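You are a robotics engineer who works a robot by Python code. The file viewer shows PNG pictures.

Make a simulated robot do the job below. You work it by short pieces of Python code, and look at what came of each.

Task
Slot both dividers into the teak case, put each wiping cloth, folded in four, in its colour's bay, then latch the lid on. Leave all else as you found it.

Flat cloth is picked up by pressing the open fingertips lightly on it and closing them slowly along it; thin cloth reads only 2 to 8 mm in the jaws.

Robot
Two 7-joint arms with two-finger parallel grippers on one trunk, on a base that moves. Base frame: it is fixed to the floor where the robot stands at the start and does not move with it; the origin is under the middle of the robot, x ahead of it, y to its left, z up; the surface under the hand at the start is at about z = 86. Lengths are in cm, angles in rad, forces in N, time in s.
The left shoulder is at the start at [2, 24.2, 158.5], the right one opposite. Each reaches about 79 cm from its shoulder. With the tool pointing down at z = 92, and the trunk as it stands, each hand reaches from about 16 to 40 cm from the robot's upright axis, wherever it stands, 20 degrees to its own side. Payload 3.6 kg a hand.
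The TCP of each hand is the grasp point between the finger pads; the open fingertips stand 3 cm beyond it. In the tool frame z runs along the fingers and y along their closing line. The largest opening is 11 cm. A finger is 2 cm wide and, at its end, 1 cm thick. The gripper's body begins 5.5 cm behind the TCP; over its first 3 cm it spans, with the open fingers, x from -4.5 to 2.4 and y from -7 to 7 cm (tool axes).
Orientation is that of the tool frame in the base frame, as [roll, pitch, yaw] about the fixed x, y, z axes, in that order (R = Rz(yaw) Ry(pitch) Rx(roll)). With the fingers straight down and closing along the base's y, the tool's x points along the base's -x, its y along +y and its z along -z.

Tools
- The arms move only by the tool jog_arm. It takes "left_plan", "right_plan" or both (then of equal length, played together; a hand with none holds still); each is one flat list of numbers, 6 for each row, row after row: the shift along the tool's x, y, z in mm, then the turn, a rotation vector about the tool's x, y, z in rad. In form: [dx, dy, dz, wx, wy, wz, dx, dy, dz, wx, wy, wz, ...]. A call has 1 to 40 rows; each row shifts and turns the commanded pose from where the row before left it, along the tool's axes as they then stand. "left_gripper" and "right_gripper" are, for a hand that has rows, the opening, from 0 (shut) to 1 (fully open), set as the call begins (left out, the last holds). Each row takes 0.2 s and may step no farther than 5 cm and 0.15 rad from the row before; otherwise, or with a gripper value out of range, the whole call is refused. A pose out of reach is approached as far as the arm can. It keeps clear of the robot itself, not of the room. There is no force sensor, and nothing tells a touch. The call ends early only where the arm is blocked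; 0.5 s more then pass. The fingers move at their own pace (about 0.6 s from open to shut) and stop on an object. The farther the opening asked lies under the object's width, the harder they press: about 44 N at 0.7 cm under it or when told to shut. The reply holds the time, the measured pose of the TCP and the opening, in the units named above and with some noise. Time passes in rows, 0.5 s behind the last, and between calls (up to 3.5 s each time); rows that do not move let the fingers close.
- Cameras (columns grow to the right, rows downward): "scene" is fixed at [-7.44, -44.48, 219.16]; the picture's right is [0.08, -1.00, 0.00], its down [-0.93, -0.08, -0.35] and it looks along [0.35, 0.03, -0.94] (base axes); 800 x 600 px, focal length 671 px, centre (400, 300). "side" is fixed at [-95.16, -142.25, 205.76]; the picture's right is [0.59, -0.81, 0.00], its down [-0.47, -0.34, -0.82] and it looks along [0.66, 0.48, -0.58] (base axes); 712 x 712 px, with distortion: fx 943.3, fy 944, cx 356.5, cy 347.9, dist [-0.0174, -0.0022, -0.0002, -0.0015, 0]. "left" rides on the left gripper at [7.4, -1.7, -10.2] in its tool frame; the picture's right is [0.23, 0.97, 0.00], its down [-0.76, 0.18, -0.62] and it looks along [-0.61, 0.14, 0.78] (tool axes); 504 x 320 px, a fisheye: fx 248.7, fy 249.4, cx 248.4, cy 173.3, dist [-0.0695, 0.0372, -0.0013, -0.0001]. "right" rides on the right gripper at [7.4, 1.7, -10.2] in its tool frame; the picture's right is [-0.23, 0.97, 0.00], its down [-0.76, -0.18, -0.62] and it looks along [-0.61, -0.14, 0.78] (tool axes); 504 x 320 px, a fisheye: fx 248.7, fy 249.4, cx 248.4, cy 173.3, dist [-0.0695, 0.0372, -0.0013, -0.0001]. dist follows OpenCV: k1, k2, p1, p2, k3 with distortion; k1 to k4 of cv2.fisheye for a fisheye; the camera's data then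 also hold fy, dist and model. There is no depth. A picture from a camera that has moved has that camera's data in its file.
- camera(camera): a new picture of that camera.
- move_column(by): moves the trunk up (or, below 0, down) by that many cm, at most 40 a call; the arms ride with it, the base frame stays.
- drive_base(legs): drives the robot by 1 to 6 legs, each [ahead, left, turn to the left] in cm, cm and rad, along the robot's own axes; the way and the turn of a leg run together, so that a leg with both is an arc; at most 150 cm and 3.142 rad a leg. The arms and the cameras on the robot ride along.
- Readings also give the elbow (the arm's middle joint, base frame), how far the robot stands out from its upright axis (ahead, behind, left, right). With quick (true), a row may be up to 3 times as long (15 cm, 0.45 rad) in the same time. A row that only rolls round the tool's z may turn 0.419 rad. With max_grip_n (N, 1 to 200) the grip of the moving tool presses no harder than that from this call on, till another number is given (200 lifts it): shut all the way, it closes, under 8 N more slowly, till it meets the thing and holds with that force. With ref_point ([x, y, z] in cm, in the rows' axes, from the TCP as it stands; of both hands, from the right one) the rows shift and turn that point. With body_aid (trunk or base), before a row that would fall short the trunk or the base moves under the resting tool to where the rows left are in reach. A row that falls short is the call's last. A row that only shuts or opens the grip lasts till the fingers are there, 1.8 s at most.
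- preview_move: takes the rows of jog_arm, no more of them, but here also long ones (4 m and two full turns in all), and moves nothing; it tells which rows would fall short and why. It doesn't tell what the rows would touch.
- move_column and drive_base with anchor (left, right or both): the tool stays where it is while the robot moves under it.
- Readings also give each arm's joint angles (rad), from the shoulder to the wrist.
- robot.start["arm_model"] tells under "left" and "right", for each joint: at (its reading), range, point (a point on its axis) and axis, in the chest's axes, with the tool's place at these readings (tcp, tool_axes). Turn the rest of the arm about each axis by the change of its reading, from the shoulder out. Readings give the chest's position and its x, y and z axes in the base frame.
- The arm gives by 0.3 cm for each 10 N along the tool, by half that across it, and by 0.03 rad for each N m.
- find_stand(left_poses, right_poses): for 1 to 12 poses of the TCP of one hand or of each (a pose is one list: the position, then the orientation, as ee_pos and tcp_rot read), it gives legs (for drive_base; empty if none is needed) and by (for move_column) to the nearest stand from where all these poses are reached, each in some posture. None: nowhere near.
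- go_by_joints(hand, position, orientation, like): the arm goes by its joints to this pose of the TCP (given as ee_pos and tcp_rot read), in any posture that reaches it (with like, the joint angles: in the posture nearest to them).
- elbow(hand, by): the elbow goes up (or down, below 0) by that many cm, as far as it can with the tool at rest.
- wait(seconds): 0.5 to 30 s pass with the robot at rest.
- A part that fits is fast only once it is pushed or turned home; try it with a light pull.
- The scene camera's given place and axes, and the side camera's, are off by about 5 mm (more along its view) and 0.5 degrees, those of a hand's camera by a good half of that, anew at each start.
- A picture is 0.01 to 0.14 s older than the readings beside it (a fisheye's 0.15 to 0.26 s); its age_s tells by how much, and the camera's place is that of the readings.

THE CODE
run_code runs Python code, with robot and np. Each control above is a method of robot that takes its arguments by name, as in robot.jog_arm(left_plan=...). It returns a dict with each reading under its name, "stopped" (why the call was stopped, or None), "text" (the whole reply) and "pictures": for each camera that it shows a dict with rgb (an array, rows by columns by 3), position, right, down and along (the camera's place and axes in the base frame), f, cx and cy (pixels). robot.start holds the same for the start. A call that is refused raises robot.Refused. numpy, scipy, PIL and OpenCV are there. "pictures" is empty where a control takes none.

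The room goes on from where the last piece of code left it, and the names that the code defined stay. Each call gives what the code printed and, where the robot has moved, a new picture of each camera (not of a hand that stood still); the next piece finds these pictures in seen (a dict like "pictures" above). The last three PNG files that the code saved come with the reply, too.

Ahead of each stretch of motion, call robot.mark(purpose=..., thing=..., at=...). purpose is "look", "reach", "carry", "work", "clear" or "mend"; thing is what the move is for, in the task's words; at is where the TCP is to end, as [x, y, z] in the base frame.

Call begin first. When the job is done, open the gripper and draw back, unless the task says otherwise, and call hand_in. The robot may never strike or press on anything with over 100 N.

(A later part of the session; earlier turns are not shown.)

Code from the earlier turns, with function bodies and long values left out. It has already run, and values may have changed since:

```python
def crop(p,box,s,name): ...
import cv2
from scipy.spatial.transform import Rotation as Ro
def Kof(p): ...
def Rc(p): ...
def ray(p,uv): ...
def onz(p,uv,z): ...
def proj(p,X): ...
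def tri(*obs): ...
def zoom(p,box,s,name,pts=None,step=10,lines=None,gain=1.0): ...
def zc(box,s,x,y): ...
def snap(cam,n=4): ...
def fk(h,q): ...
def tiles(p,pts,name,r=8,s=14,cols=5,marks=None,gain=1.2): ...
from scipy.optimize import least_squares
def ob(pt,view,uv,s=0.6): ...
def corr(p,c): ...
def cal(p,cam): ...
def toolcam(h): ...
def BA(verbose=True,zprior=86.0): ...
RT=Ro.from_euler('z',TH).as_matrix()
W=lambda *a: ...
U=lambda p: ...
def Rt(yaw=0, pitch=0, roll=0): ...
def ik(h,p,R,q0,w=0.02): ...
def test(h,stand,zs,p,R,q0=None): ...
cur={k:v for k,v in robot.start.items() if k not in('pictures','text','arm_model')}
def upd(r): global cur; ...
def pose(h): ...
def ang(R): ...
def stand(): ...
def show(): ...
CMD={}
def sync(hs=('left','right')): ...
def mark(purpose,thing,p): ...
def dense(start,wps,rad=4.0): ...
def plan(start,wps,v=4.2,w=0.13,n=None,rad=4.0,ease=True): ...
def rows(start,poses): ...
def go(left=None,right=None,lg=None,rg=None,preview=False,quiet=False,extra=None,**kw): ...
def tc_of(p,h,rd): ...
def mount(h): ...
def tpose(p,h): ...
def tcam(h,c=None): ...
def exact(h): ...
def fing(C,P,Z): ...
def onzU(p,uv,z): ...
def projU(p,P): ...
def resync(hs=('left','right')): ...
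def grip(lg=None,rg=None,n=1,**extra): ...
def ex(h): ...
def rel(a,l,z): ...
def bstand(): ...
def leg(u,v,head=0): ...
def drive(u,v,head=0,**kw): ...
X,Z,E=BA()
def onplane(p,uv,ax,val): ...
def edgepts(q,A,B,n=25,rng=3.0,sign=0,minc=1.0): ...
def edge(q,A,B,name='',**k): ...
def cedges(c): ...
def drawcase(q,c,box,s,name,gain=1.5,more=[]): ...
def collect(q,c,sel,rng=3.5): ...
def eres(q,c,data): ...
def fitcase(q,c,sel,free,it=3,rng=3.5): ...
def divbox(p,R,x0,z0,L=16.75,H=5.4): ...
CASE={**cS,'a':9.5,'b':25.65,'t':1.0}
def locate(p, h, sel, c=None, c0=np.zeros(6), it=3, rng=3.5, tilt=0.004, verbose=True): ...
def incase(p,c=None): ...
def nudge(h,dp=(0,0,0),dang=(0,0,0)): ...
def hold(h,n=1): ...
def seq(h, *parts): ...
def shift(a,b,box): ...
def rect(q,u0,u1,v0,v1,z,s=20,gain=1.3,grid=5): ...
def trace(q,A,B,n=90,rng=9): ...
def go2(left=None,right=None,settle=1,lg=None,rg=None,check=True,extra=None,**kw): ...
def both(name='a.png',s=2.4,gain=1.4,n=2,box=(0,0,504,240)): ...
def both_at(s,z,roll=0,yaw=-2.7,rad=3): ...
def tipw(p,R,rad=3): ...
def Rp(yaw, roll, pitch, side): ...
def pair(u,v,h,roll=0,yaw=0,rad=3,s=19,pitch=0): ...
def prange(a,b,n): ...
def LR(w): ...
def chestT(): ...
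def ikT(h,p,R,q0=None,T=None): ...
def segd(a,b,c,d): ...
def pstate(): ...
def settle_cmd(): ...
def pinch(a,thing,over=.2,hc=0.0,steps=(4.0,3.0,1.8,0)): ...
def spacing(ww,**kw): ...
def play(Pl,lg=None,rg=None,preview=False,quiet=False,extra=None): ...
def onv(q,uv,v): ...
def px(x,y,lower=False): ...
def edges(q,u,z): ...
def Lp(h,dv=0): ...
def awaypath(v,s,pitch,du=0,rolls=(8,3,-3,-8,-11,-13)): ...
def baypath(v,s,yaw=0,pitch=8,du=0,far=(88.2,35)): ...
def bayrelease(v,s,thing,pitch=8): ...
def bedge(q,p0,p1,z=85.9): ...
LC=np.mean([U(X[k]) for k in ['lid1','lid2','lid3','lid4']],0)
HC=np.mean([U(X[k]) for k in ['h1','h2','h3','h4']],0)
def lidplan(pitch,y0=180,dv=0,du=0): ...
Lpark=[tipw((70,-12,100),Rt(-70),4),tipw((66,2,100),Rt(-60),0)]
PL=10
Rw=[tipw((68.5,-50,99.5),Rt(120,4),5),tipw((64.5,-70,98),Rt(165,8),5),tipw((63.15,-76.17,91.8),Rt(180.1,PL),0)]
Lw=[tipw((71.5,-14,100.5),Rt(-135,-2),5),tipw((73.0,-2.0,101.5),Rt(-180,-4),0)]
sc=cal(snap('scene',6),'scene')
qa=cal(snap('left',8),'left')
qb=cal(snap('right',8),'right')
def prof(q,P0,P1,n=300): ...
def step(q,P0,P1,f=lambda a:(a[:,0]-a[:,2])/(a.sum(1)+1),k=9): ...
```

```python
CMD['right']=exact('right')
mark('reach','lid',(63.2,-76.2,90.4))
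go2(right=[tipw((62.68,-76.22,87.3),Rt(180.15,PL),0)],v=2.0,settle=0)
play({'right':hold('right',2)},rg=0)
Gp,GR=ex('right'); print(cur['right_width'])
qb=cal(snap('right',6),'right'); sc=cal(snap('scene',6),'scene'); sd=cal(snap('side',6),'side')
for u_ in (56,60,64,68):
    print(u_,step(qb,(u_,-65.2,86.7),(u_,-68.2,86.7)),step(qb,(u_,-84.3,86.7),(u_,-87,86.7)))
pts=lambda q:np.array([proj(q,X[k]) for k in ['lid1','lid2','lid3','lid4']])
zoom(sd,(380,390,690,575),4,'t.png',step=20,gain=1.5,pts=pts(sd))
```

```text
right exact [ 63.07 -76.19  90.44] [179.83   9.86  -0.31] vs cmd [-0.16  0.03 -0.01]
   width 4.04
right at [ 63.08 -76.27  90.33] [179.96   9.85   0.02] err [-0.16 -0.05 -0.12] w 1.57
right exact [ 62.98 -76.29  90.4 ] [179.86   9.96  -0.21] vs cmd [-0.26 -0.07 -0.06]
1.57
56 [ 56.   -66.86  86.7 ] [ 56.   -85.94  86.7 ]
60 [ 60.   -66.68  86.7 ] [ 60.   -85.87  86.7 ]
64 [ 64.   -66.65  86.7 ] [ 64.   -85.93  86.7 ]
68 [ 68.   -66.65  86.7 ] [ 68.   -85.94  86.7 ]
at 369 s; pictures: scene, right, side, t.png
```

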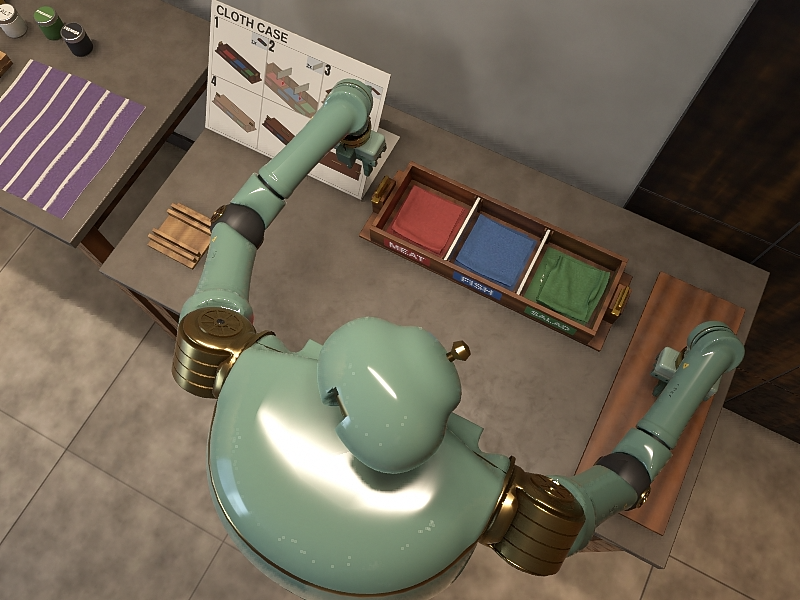

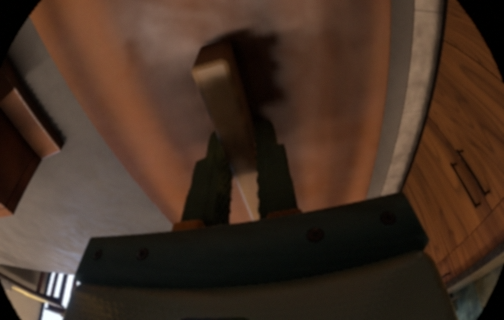

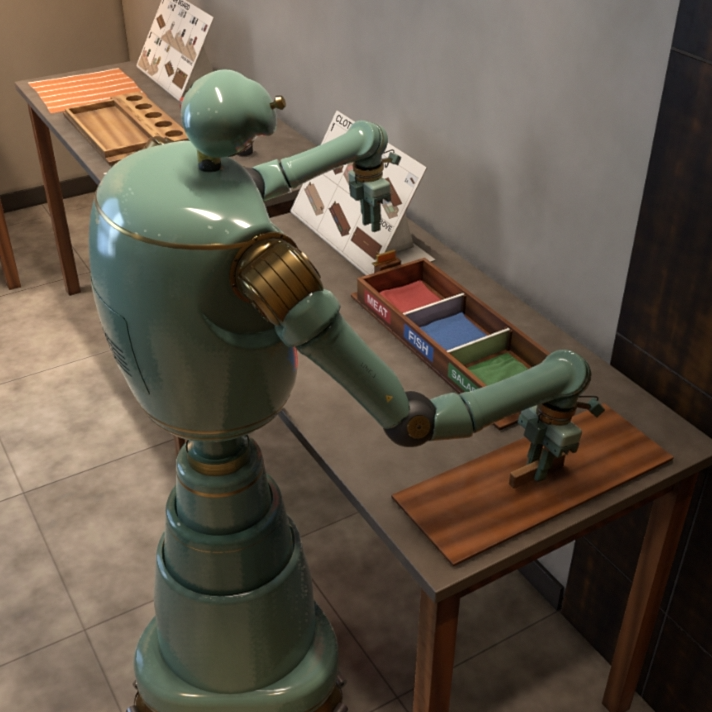

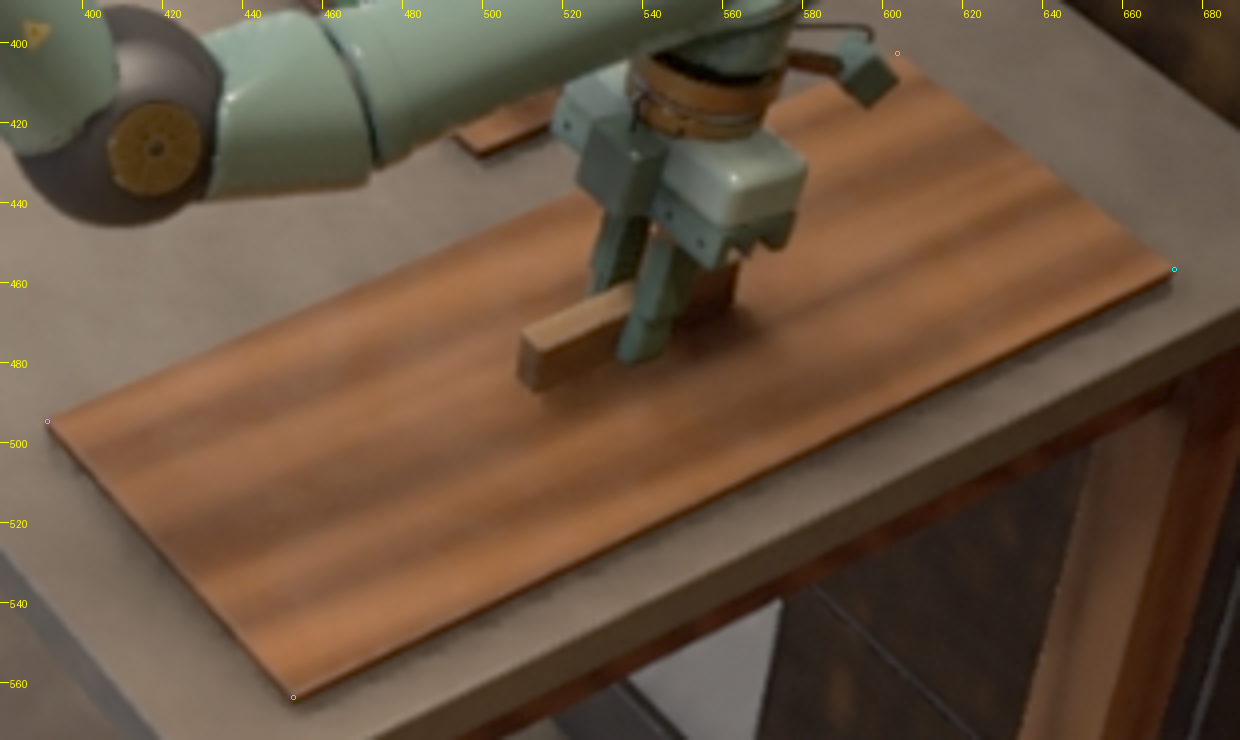

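```python
CMD['right']=(Gp,GR)
Rz=lambda a:Ro.from_euler('z',a,degrees=True).as_matrix()
Lp0=np.array([62.95,-76.28,86.7]); LR0=Rz(0.1)
relp=LR0.T@(Gp-Lp0); relR=LR0.T@GR
def lidw(u,v,z,yaw,rad=3,tilt=(0,0)):
    R=Ro.from_rotvec(np.radians([tilt[0],tilt[1],0])).as_matrix()@Rz(yaw); return (np.array([u,v,z])+R@relp,R@relR,rad)
def lidpose():
    p,R=exact('right'); LR_=R@relR.T; return p-LR_@relp,LR_
mark('carry','lid',lidw(75.23,-33.21,93.1,-89.86)[0])
w=[lidw(62.95,-76.28,90,.1,1.5),lidw(63.3,-75.8,99.3,-1,2.5),lidw(68,-58,99.6,-42,6),lidw(74.3,-36,99.3,-84,3),lidw(75.23,-33.21,97.8,-89.86,0)]
go2(right=w,v=3.2,w=.11,settle=2); show()
P,R=lidpose(); print(P,Ro.from_matrix(R).as_euler('xyz',degrees=True))
sc=cal(snap('scene',6),'scene'); sd=cal(snap('side',6),'side'); qa=cal(snap('left',6),'left')
def lidlines(P,R,t=.5):
    c=[P+R@np.array([a*25.6,b*9.5,0]) for a,b in((1,1),(1,-1),(-1,-1),(-1,1))]
    return [(c[i],c[(i+1)%4]) for i in range(4)]
def drawlid(q,P,R,box,s,name,gain=1.5):
    return zoom(q,box,s,name,lines=[projU(q,np.linspace(a,b,30)) for a,b in lidlines(P,R)],gain=gain,step=20)
drawlid(sc,P,R,(350,130,650,360),4,'s.png'); drawlid(sd,P,R,(340,225,590,435),5,'t.png'); drawlid(qa,P,R,(220,0,504,230),4,'a.png')
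```

```text
right exact [ 75.27 -33.14 101.57] [89.73 10.07 -0.34] vs cmd [0.05 0.11 0.07]
   width 1.57
left [ 72.92  -1.77 104.46] [-179.99   -3.61   -0.26] w 2.96 q [ 0.94  0.55 -0.56  1.37  1.72 -2.4  -1.87] elb [ 44.91   6.35 114.61]
right [ 75.26 -33.02 101.53] [89.83 10.08 -0.38] w 1.57 q [ 1.03 -0.38 -0.04  0.8   2.37  2.18  1.14] elb [ 48.22 -45.05 116.33]
chest [ 20.6  -32.7  130.55] head 0.10 t 374.2
[ 75.27 -33.1   97.87] [ -0.12   0.11 -90.  ]
at 374 s; pictures: scene, right, side, s.png, t.png, a.png
```

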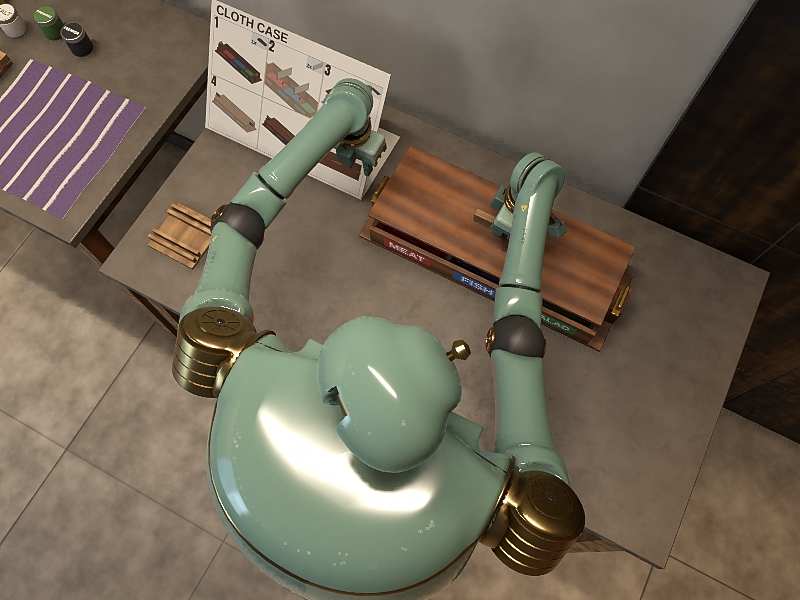

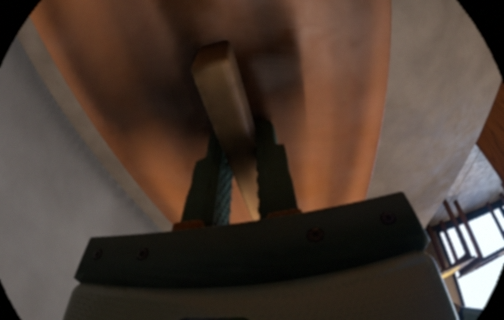

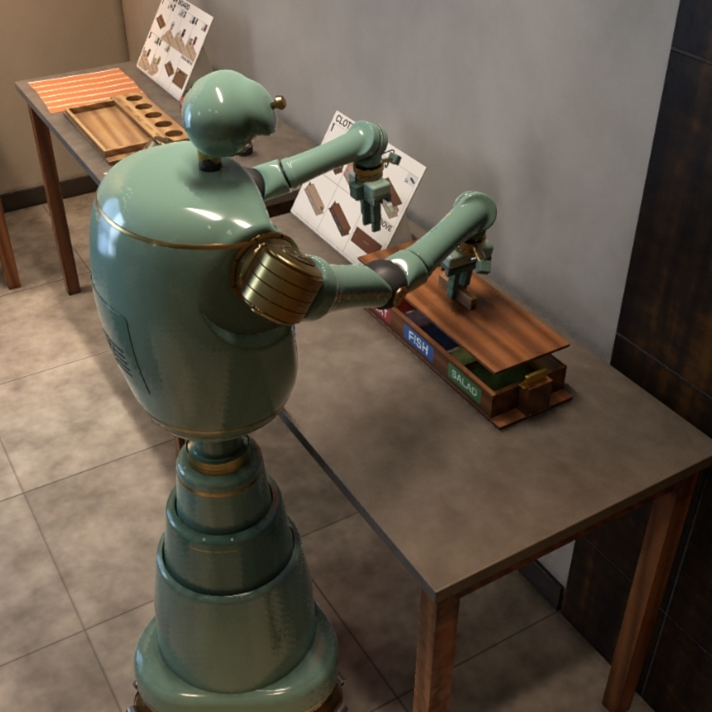

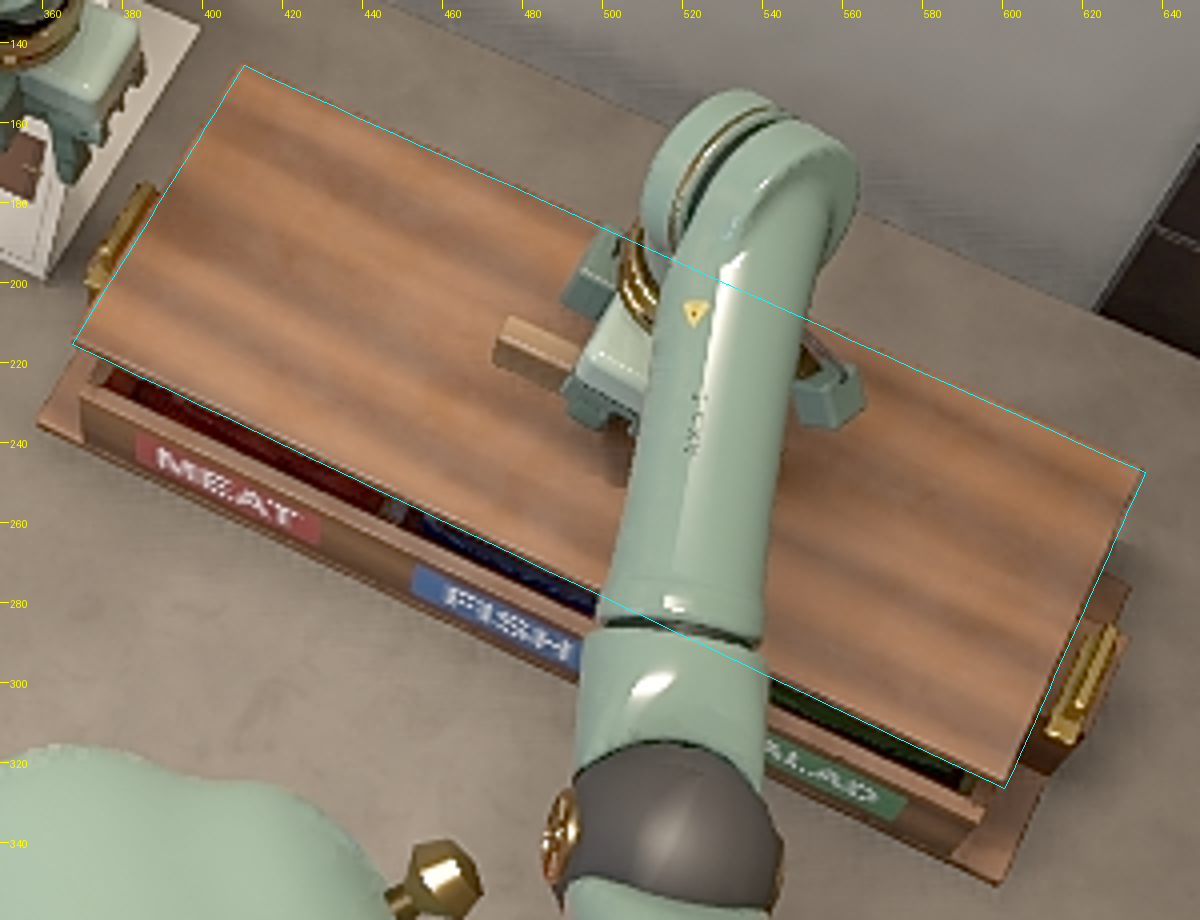

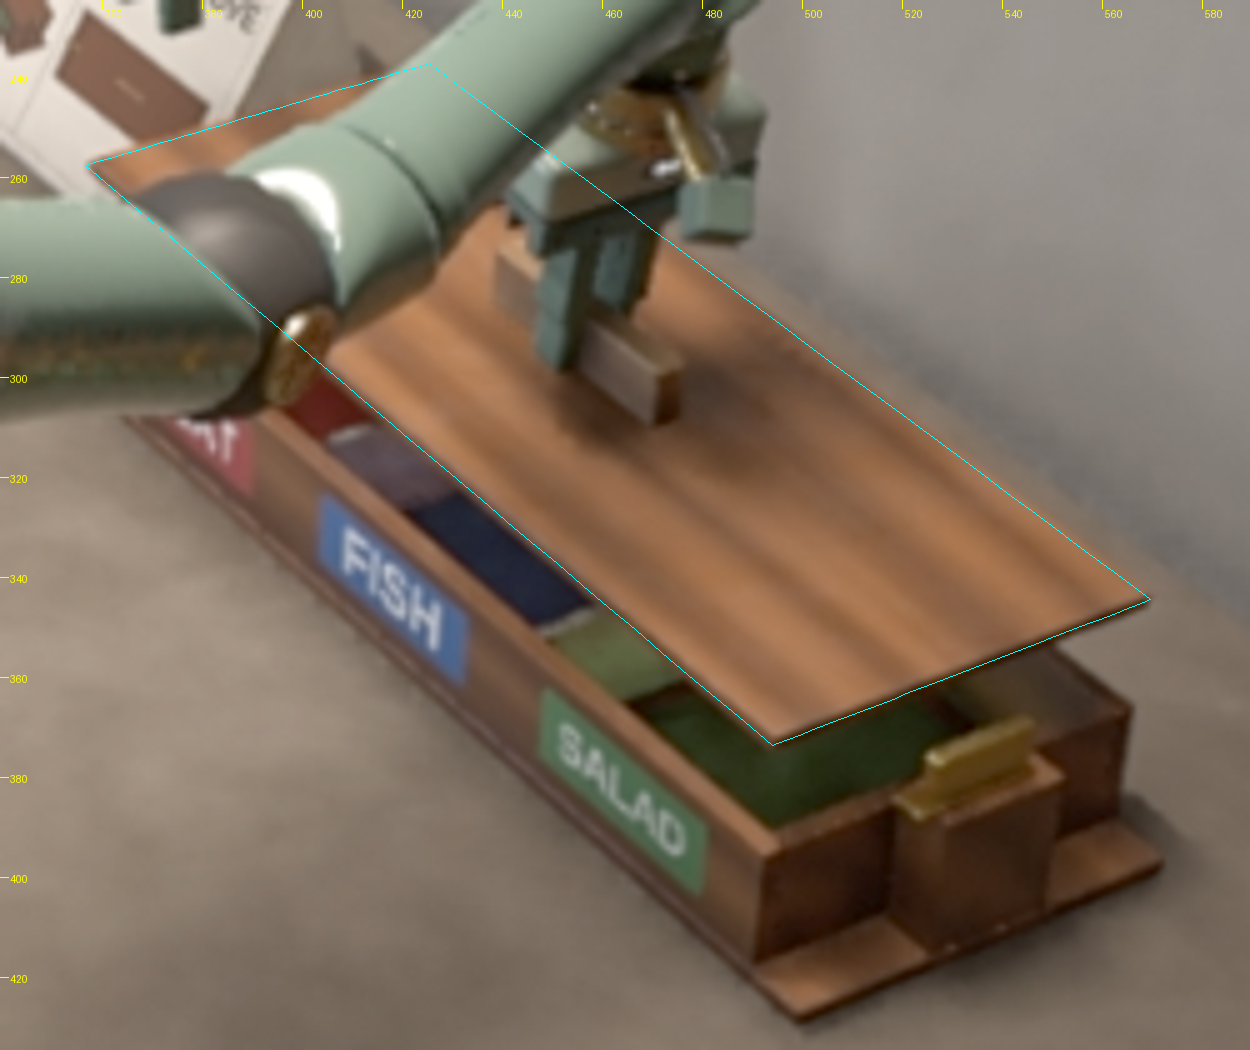

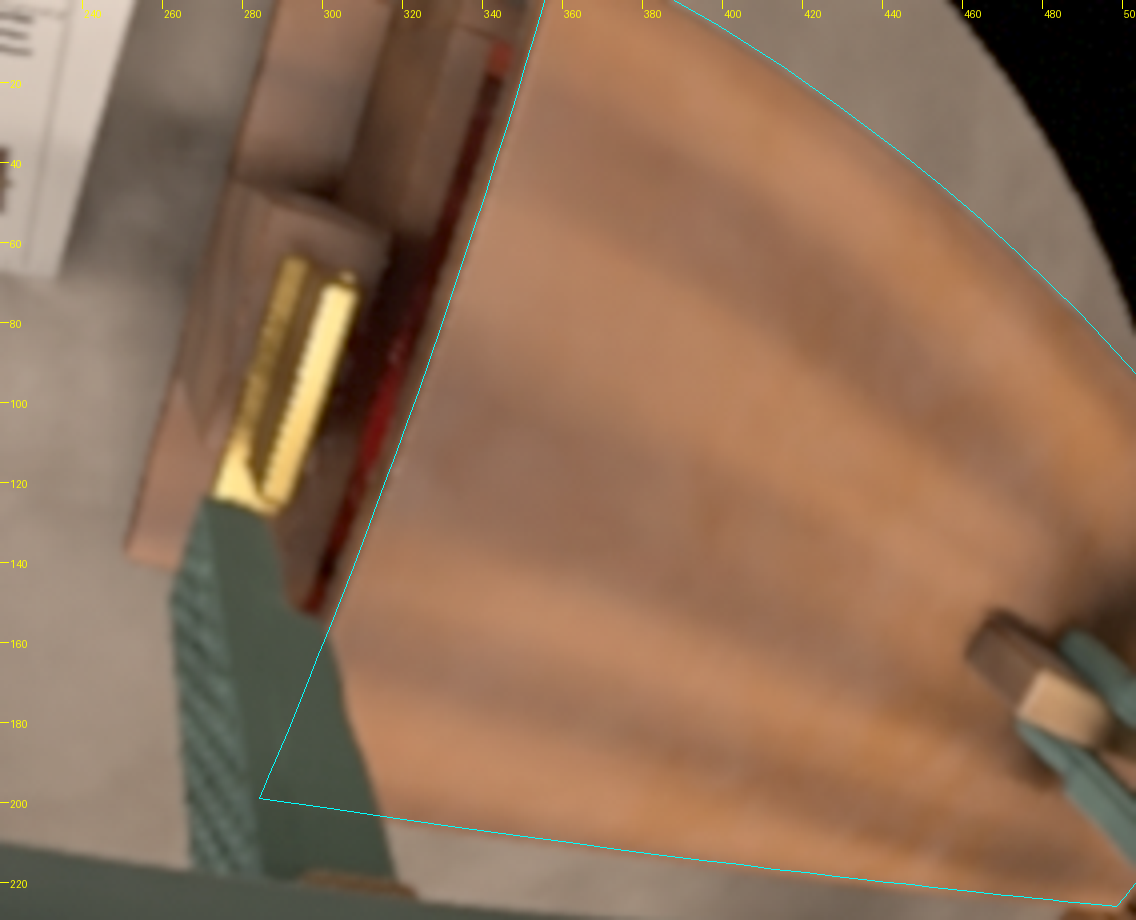

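```python
CMD['right']=exact('right')
go2(right=[lidw(75.0,-33.22,94.7,-89.86,0)],v=1.6,settle=2)
P,R=lidpose(); print(P,Ro.from_matrix(R).as_euler('xyz',degrees=True))
sc=cal(snap('scene',10),'scene'); sd=cal(snap('side',10),'side'); qa=cal(snap('left',8),'left')
zoom(sc,(350,140,650,360),4,'s.png',step=20,gain=1.5); zoom(sd,(430,320,590,435),7,'t.png',step=20,gain=1.7); zoom(qa,(240,0,400,210),5,'a.png',step=20,gain=1.5)
```

```text
right exact [ 75.08 -33.18  98.4 ] [90.28  9.49 -0.2 ] vs cmd [0.09 0.07 0.01]
   width 1.57
[ 75.09 -33.18  94.71] [  0.01  -0.47 -89.48]
at 375 s; pictures: scene, right, side, s.png, t.png, a.png
```

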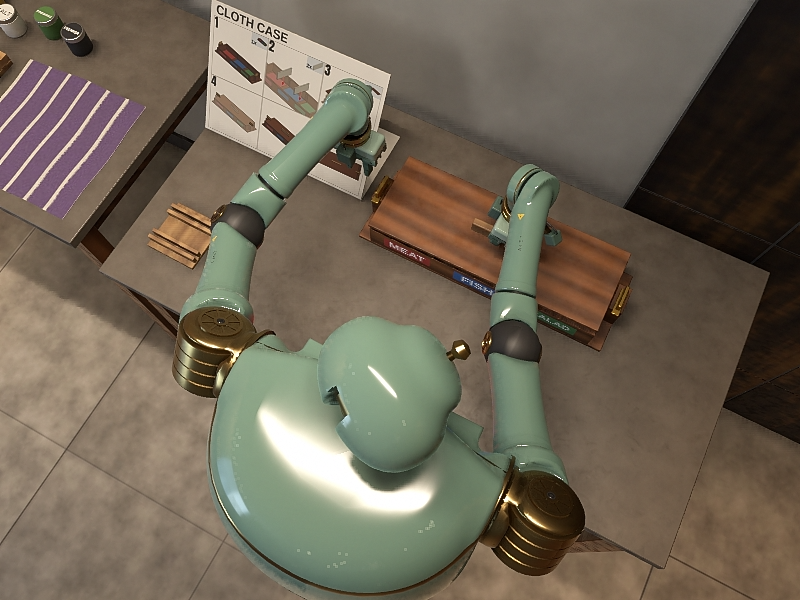

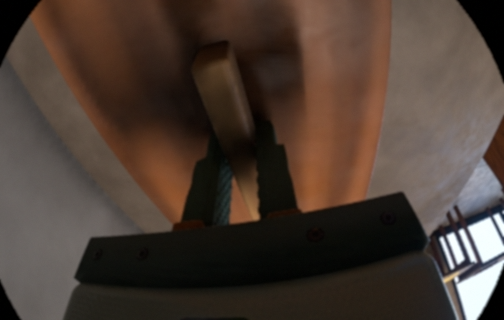

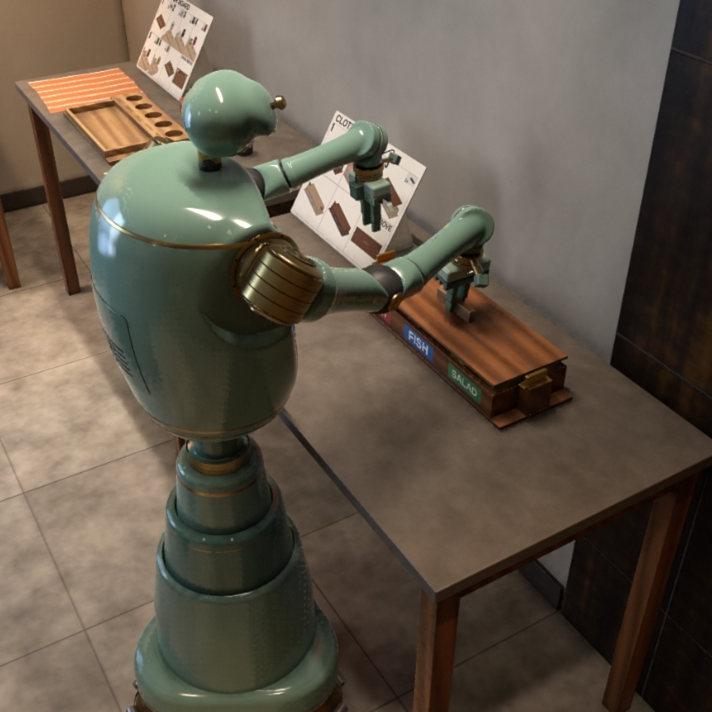

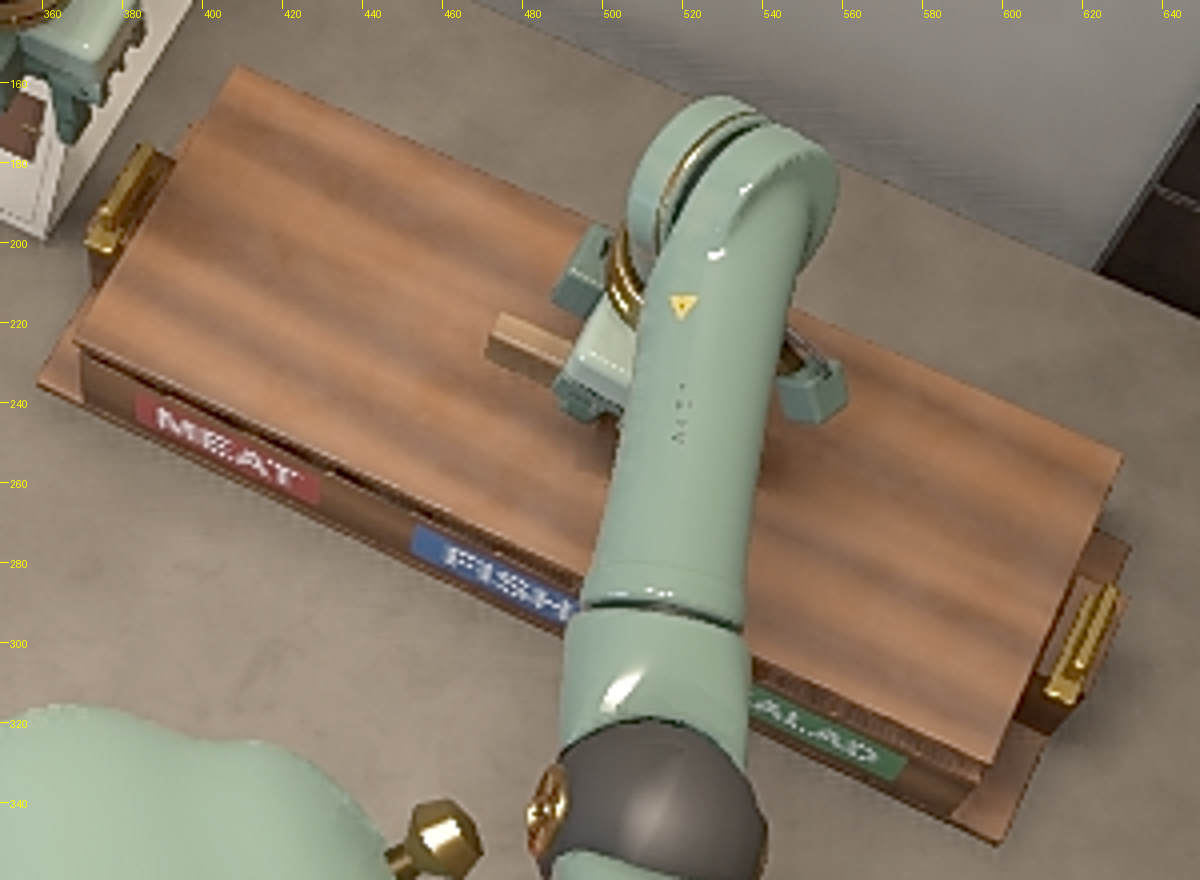

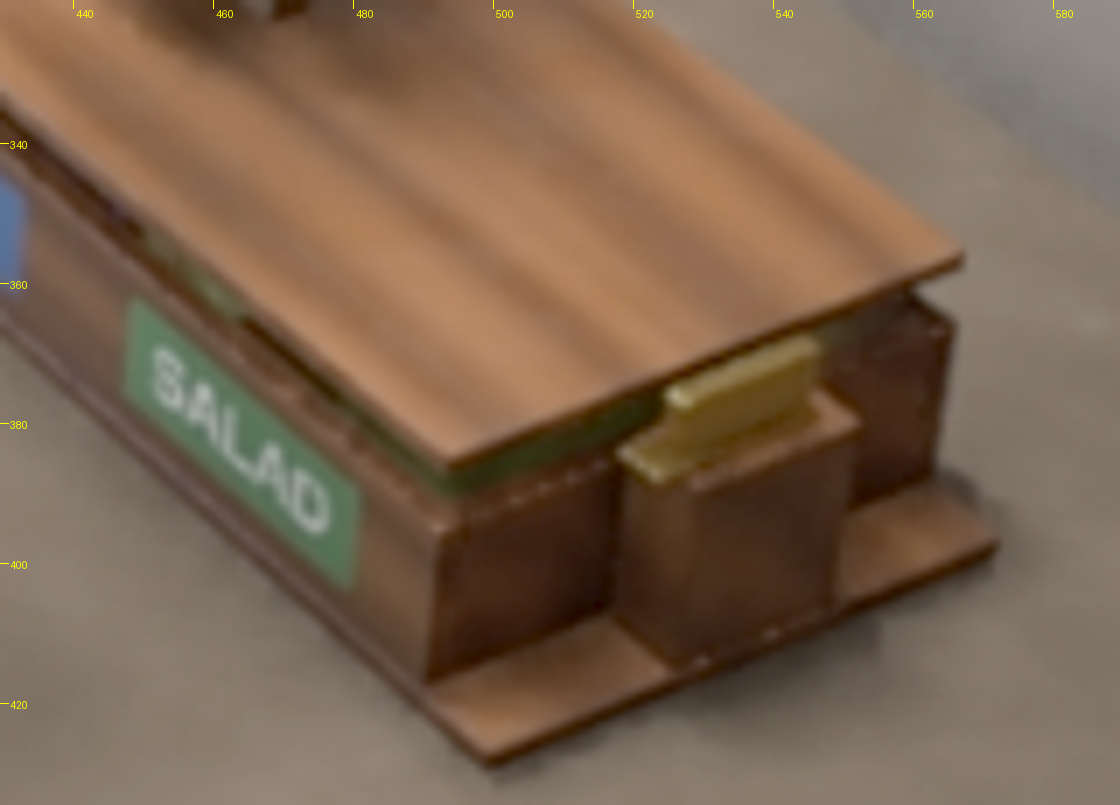

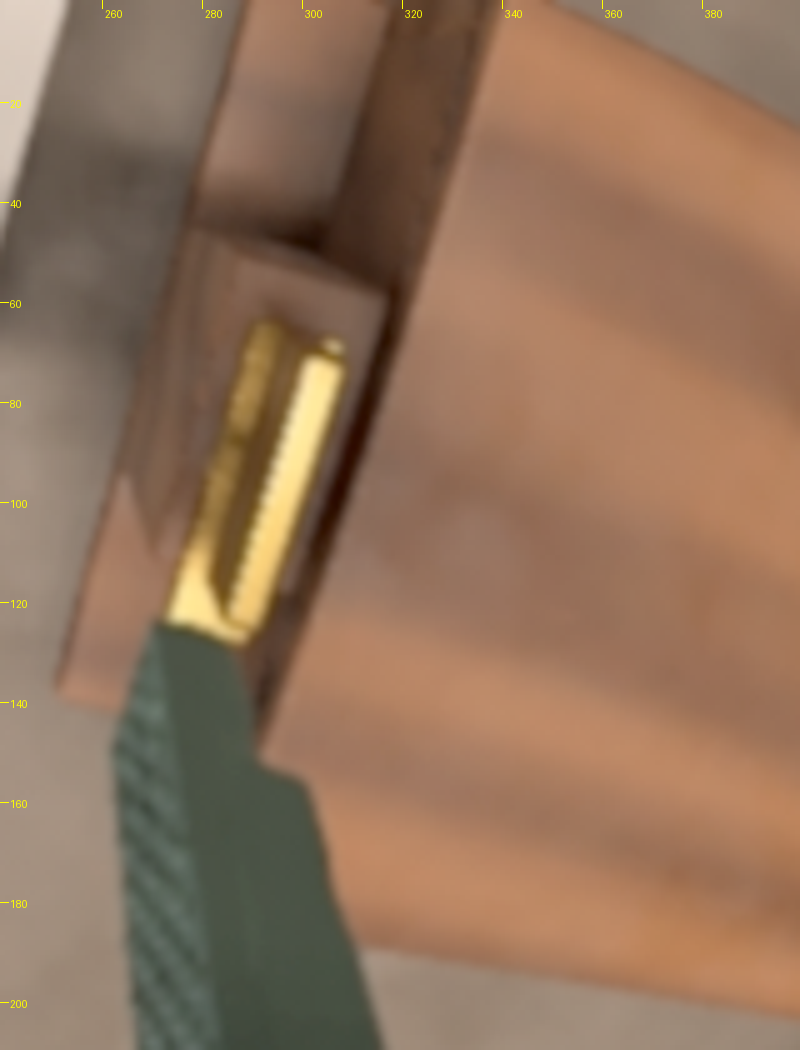

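```python
def lidE(x,a=25.58,b=9.47):
    R=Ro.from_rotvec(np.radians([x[4],x[5],0])).as_matrix()@Rz(x[3]); c={k:np.array(x[:3])+R@np.array([su*b,sv*a,0]) for k,(su,sv) in dict(FL=(1,1),FR=(1,-1),NR=(-1,-1),NL=(-1,1)).items()}
    return dict(far=(c['FL'],c['FR']),near=(c['NL'],c['NR']),left=(c['NL'],c['FL']),right=(c['NR'],c['FR']))
def fitlid(x0,views,it=3):
    x=np.array(list(x0)+[25.58,9.47],float)
    for i in range(it):
        E=lidE(x[:6],*x[6:]); data=[]
        for q,sel in views:
            for k,t0,t1 in sel:
                A,B=E[k]; e=edgepts(q,A+(B-A)*t0,A+(B-A)*t1,n=max(5,int(np.linalg.norm(B-A)*(t1-t0)*1.5)),rng=2.2 if i==0 else 1.5,minc=.6)
                if len(e): data.append((q,k,e))
        def res(y,lst=False):
            E=lidE(y[:6],*y[6:]); out=[]
            for q,k,e in data:
                A,B=E[k]; o=U(q['position']); n=np.cross(A-o,B-o); n/=np.linalg.norm(n); out.append((ray(q,e)@RT)@n*q['f'])
            return out if lst else np.r_[np.concatenate(out)/.3,(y[2]-x0[2])/.15,(y[4:6]-np.array(x0[4:6]))/.2,(y[6:]-[25.58,9.47])/.05]
        x=least_squares(res,x,loss='cauchy').x
    print('lid u,v,z,yaw,tu,tv,a,b',np.round(x,2)); print([(k,len(e),round(float(np.median(r)),2)) for (q,k,e),r in zip(data,res(x,True))]); return x
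def lidx():
    P,R=lidpose(); Rm=R@Rz(90); yaw=np.degrees(np.arctan2(Rm[1,0],Rm[0,0])); t=np.degrees(Ro.from_matrix(Rm@Rz(-yaw)).as_rotvec()); return np.r_[P,yaw,t[:2]]
x0=lidx(); print(x0)
selS=[('far',.03,.38),('far',.68,.97),('near',.03,.5),('near',.78,.97),('left',.05,.2),('left',.75,.95),('right',.05,.2),('right',.7,.95)]
selD=[('far',.62,.97),('near',.4,.97),('right',.05,.95)]
xl=fitlid(x0+[.2,0,0,0,0,0],[(sc,selS),(sd,selD)])
L=lambda q:[projU(q,np.linspace(a,b,20)) for a,b in lidE(xl[:6],*xl[6:]).values()]+[projU(q,np.linspace(a,b,20)) for k,(a,b) in cedges(CASE).items() if k in('nout','rout')]
zoom(sc,(350,140,650,360),4,'s.png',step=20,gain=1.5,lines=L(sc)); zoom(sd,(400,290,590,435),6,'t.png',step=20,gain=1.7,lines=L(sd))
```

```text
[ 75.09 -33.18  94.71   0.52  -0.47  -0.02]
lid u,v,z,yaw,tu,tv,a,b [ 75.21 -32.97  94.69   0.47  -0.59  -0.15  25.61   9.49]
[('far', 26, -0.2), ('far', 22, 0.2), ('near', 36, 0.01), ('near', 14, -0.13), ('left', 4, 0.04), ('left', 4, -0.12), ('right', 5, 0.29), ('right', 7, -0.0), ('far', 26, 0.04), ('near', 43, 0.04), ('right', 25, -0.04)]
at 375 s; pictures: s.png, t.png
```

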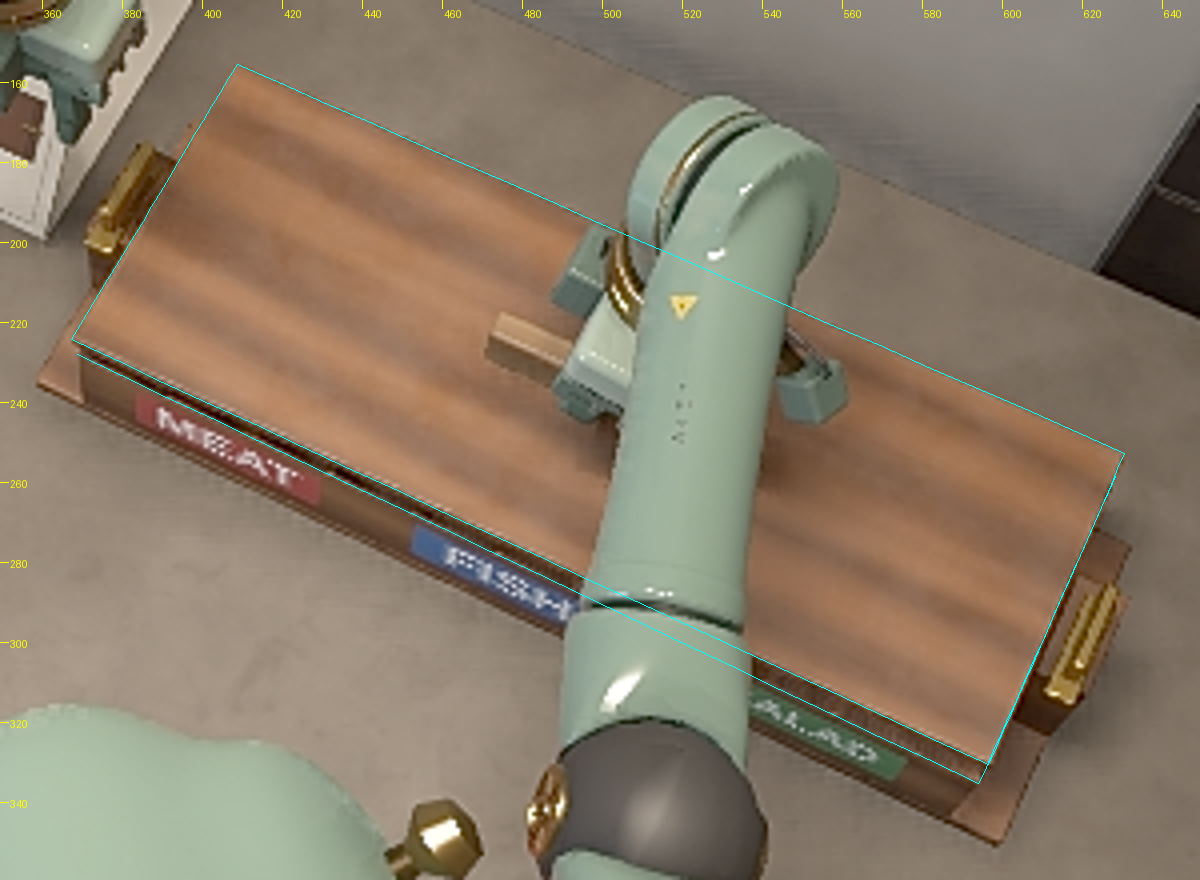

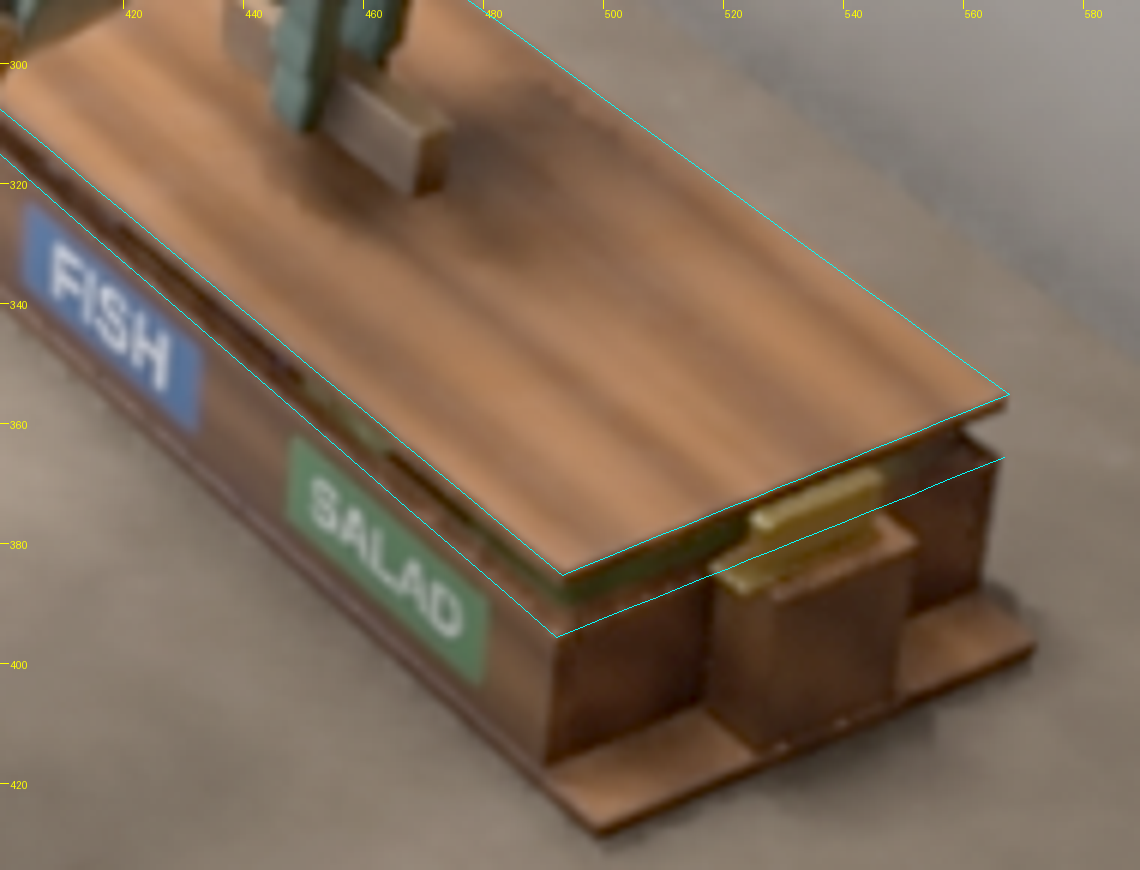

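```python
def halfsync(h,f=.5):
    p,R=exact(h); p0,R0=CMD[h]; CMD[h]=(p0+f*(p-p0),Ro.from_rotvec(f*Ro.from_matrix(R@R0.T).as_rotvec()).as_matrix()@R0)
halfsync('right',.6)
go2(right=[lidw(75.11,-33.42,93.9,-89.81,0,tilt=(.1,.1))],n=2,settle=1)
x0=lidx(); print(x0)
sc=cal(snap('scene',8),'scene'); sd=cal(snap('side',8),'side')
xl=fitlid(x0+[.12,.21,0,-.05,-.1,-.1],[(sc,selS),(sd,selD)])
```

```text
right exact [ 75.1  -33.46  97.72] [89.76 10.02 -0.29] vs cmd [-0.01 -0.    0.13]
   width 1.57
[ 75.1  -33.42  94.03   0.01   0.07   0.07]
lid u,v,z,yaw,tu,tv,a,b [ 75.31 -33.19  93.8   -0.12  -0.35  -0.27  25.64   9.48]
[('far', 26, -0.07), ('far', 22, 0.16), ('near', 36, -0.03), ('near', 14, -0.09), ('left', 5, 0.21), ('left', 5, -0.29), ('right', 5, 0.3), ('right', 7, -0.11), ('far', 26, -0.0), ('near', 43, 0.08), ('right', 25, -0.02)]
at 376 s; pictures: scene, right, side
```

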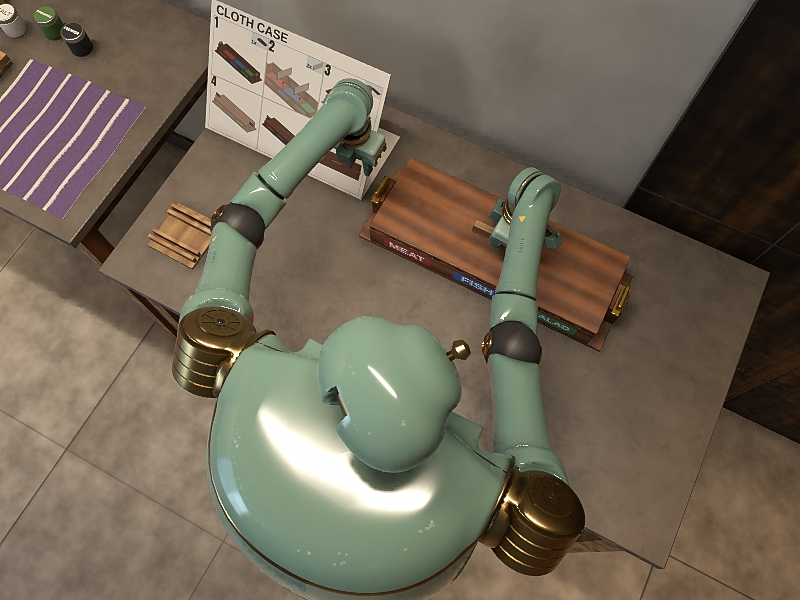

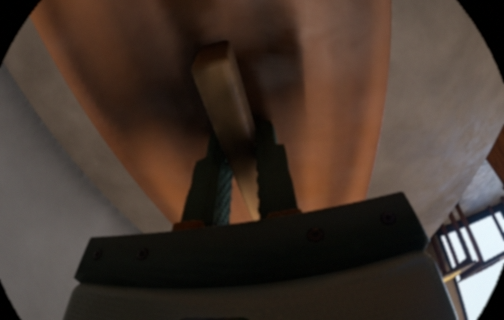

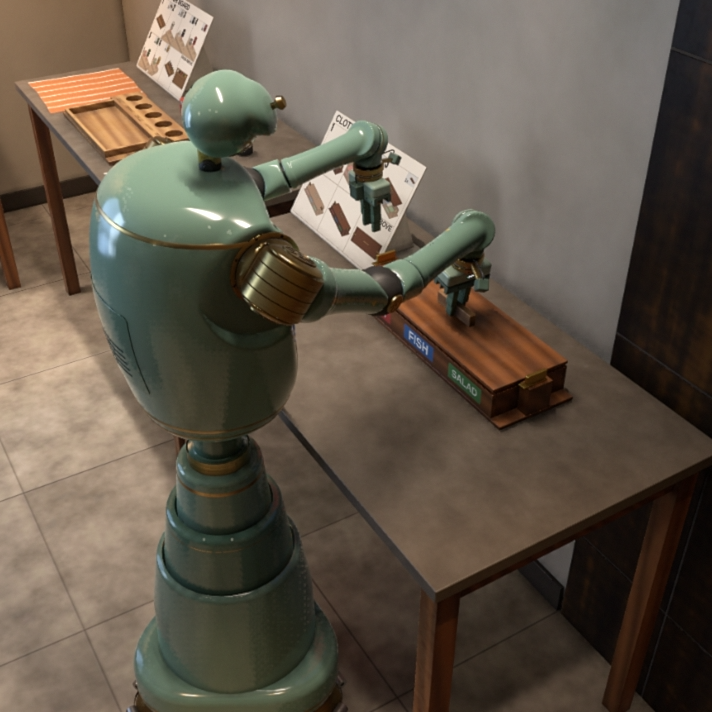

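```python
mark('work','lid',lidw(75.08,-33.42,93.0,-89.7)[0])
go2(right=[lidw(75.07,-33.43,92.65,-89.68,0,tilt=(.15,.1))],n=4,settle=1)
x0=lidx(); print(x0)
sc=cal(snap('scene',8),'scene'); sd=cal(snap('side',8),'side'); qa=cal(snap('left',6),'left')
xl=fitlid(x0+[.12,.21,0,-.05,-.1,-.1],[(sc,selS),(sd,selD)])
zoom(sc,(350,140,650,360),4,'s.png',step=20,gain=1.5); zoom(sd,(400,290,590,435),6,'t.png',step=20,gain=1.7); zoom(qa,(240,0,400,210),5,'a.png',step=20,gain=1.5)
```

```text
right exact [ 75.04 -33.41  97.07] [90.   10.1   0.02] vs cmd [-0.02  0.06  0.72]
   width 1.57
[ 75.07 -33.37  93.37   0.21   0.14  -0.23]
lid u,v,z,yaw,tu,tv,a,b [ 75.24 -33.3   93.38   0.01   0.06  -0.17  25.58   9.46]
[('far', 26, -0.04), ('far', 22, 0.08), ('near', 36, 0.02), ('near', 14, 0.0), ('left', 5, 0.23), ('left', 5, -0.3), ('right', 5, 0.17), ('right', 7, -0.06), ('far', 26, 0.0), ('near', 43, -0.02), ('right', 20, 0.01)]
at 377 s; pictures: scene, right, side, s.png, t.png, a.png
```

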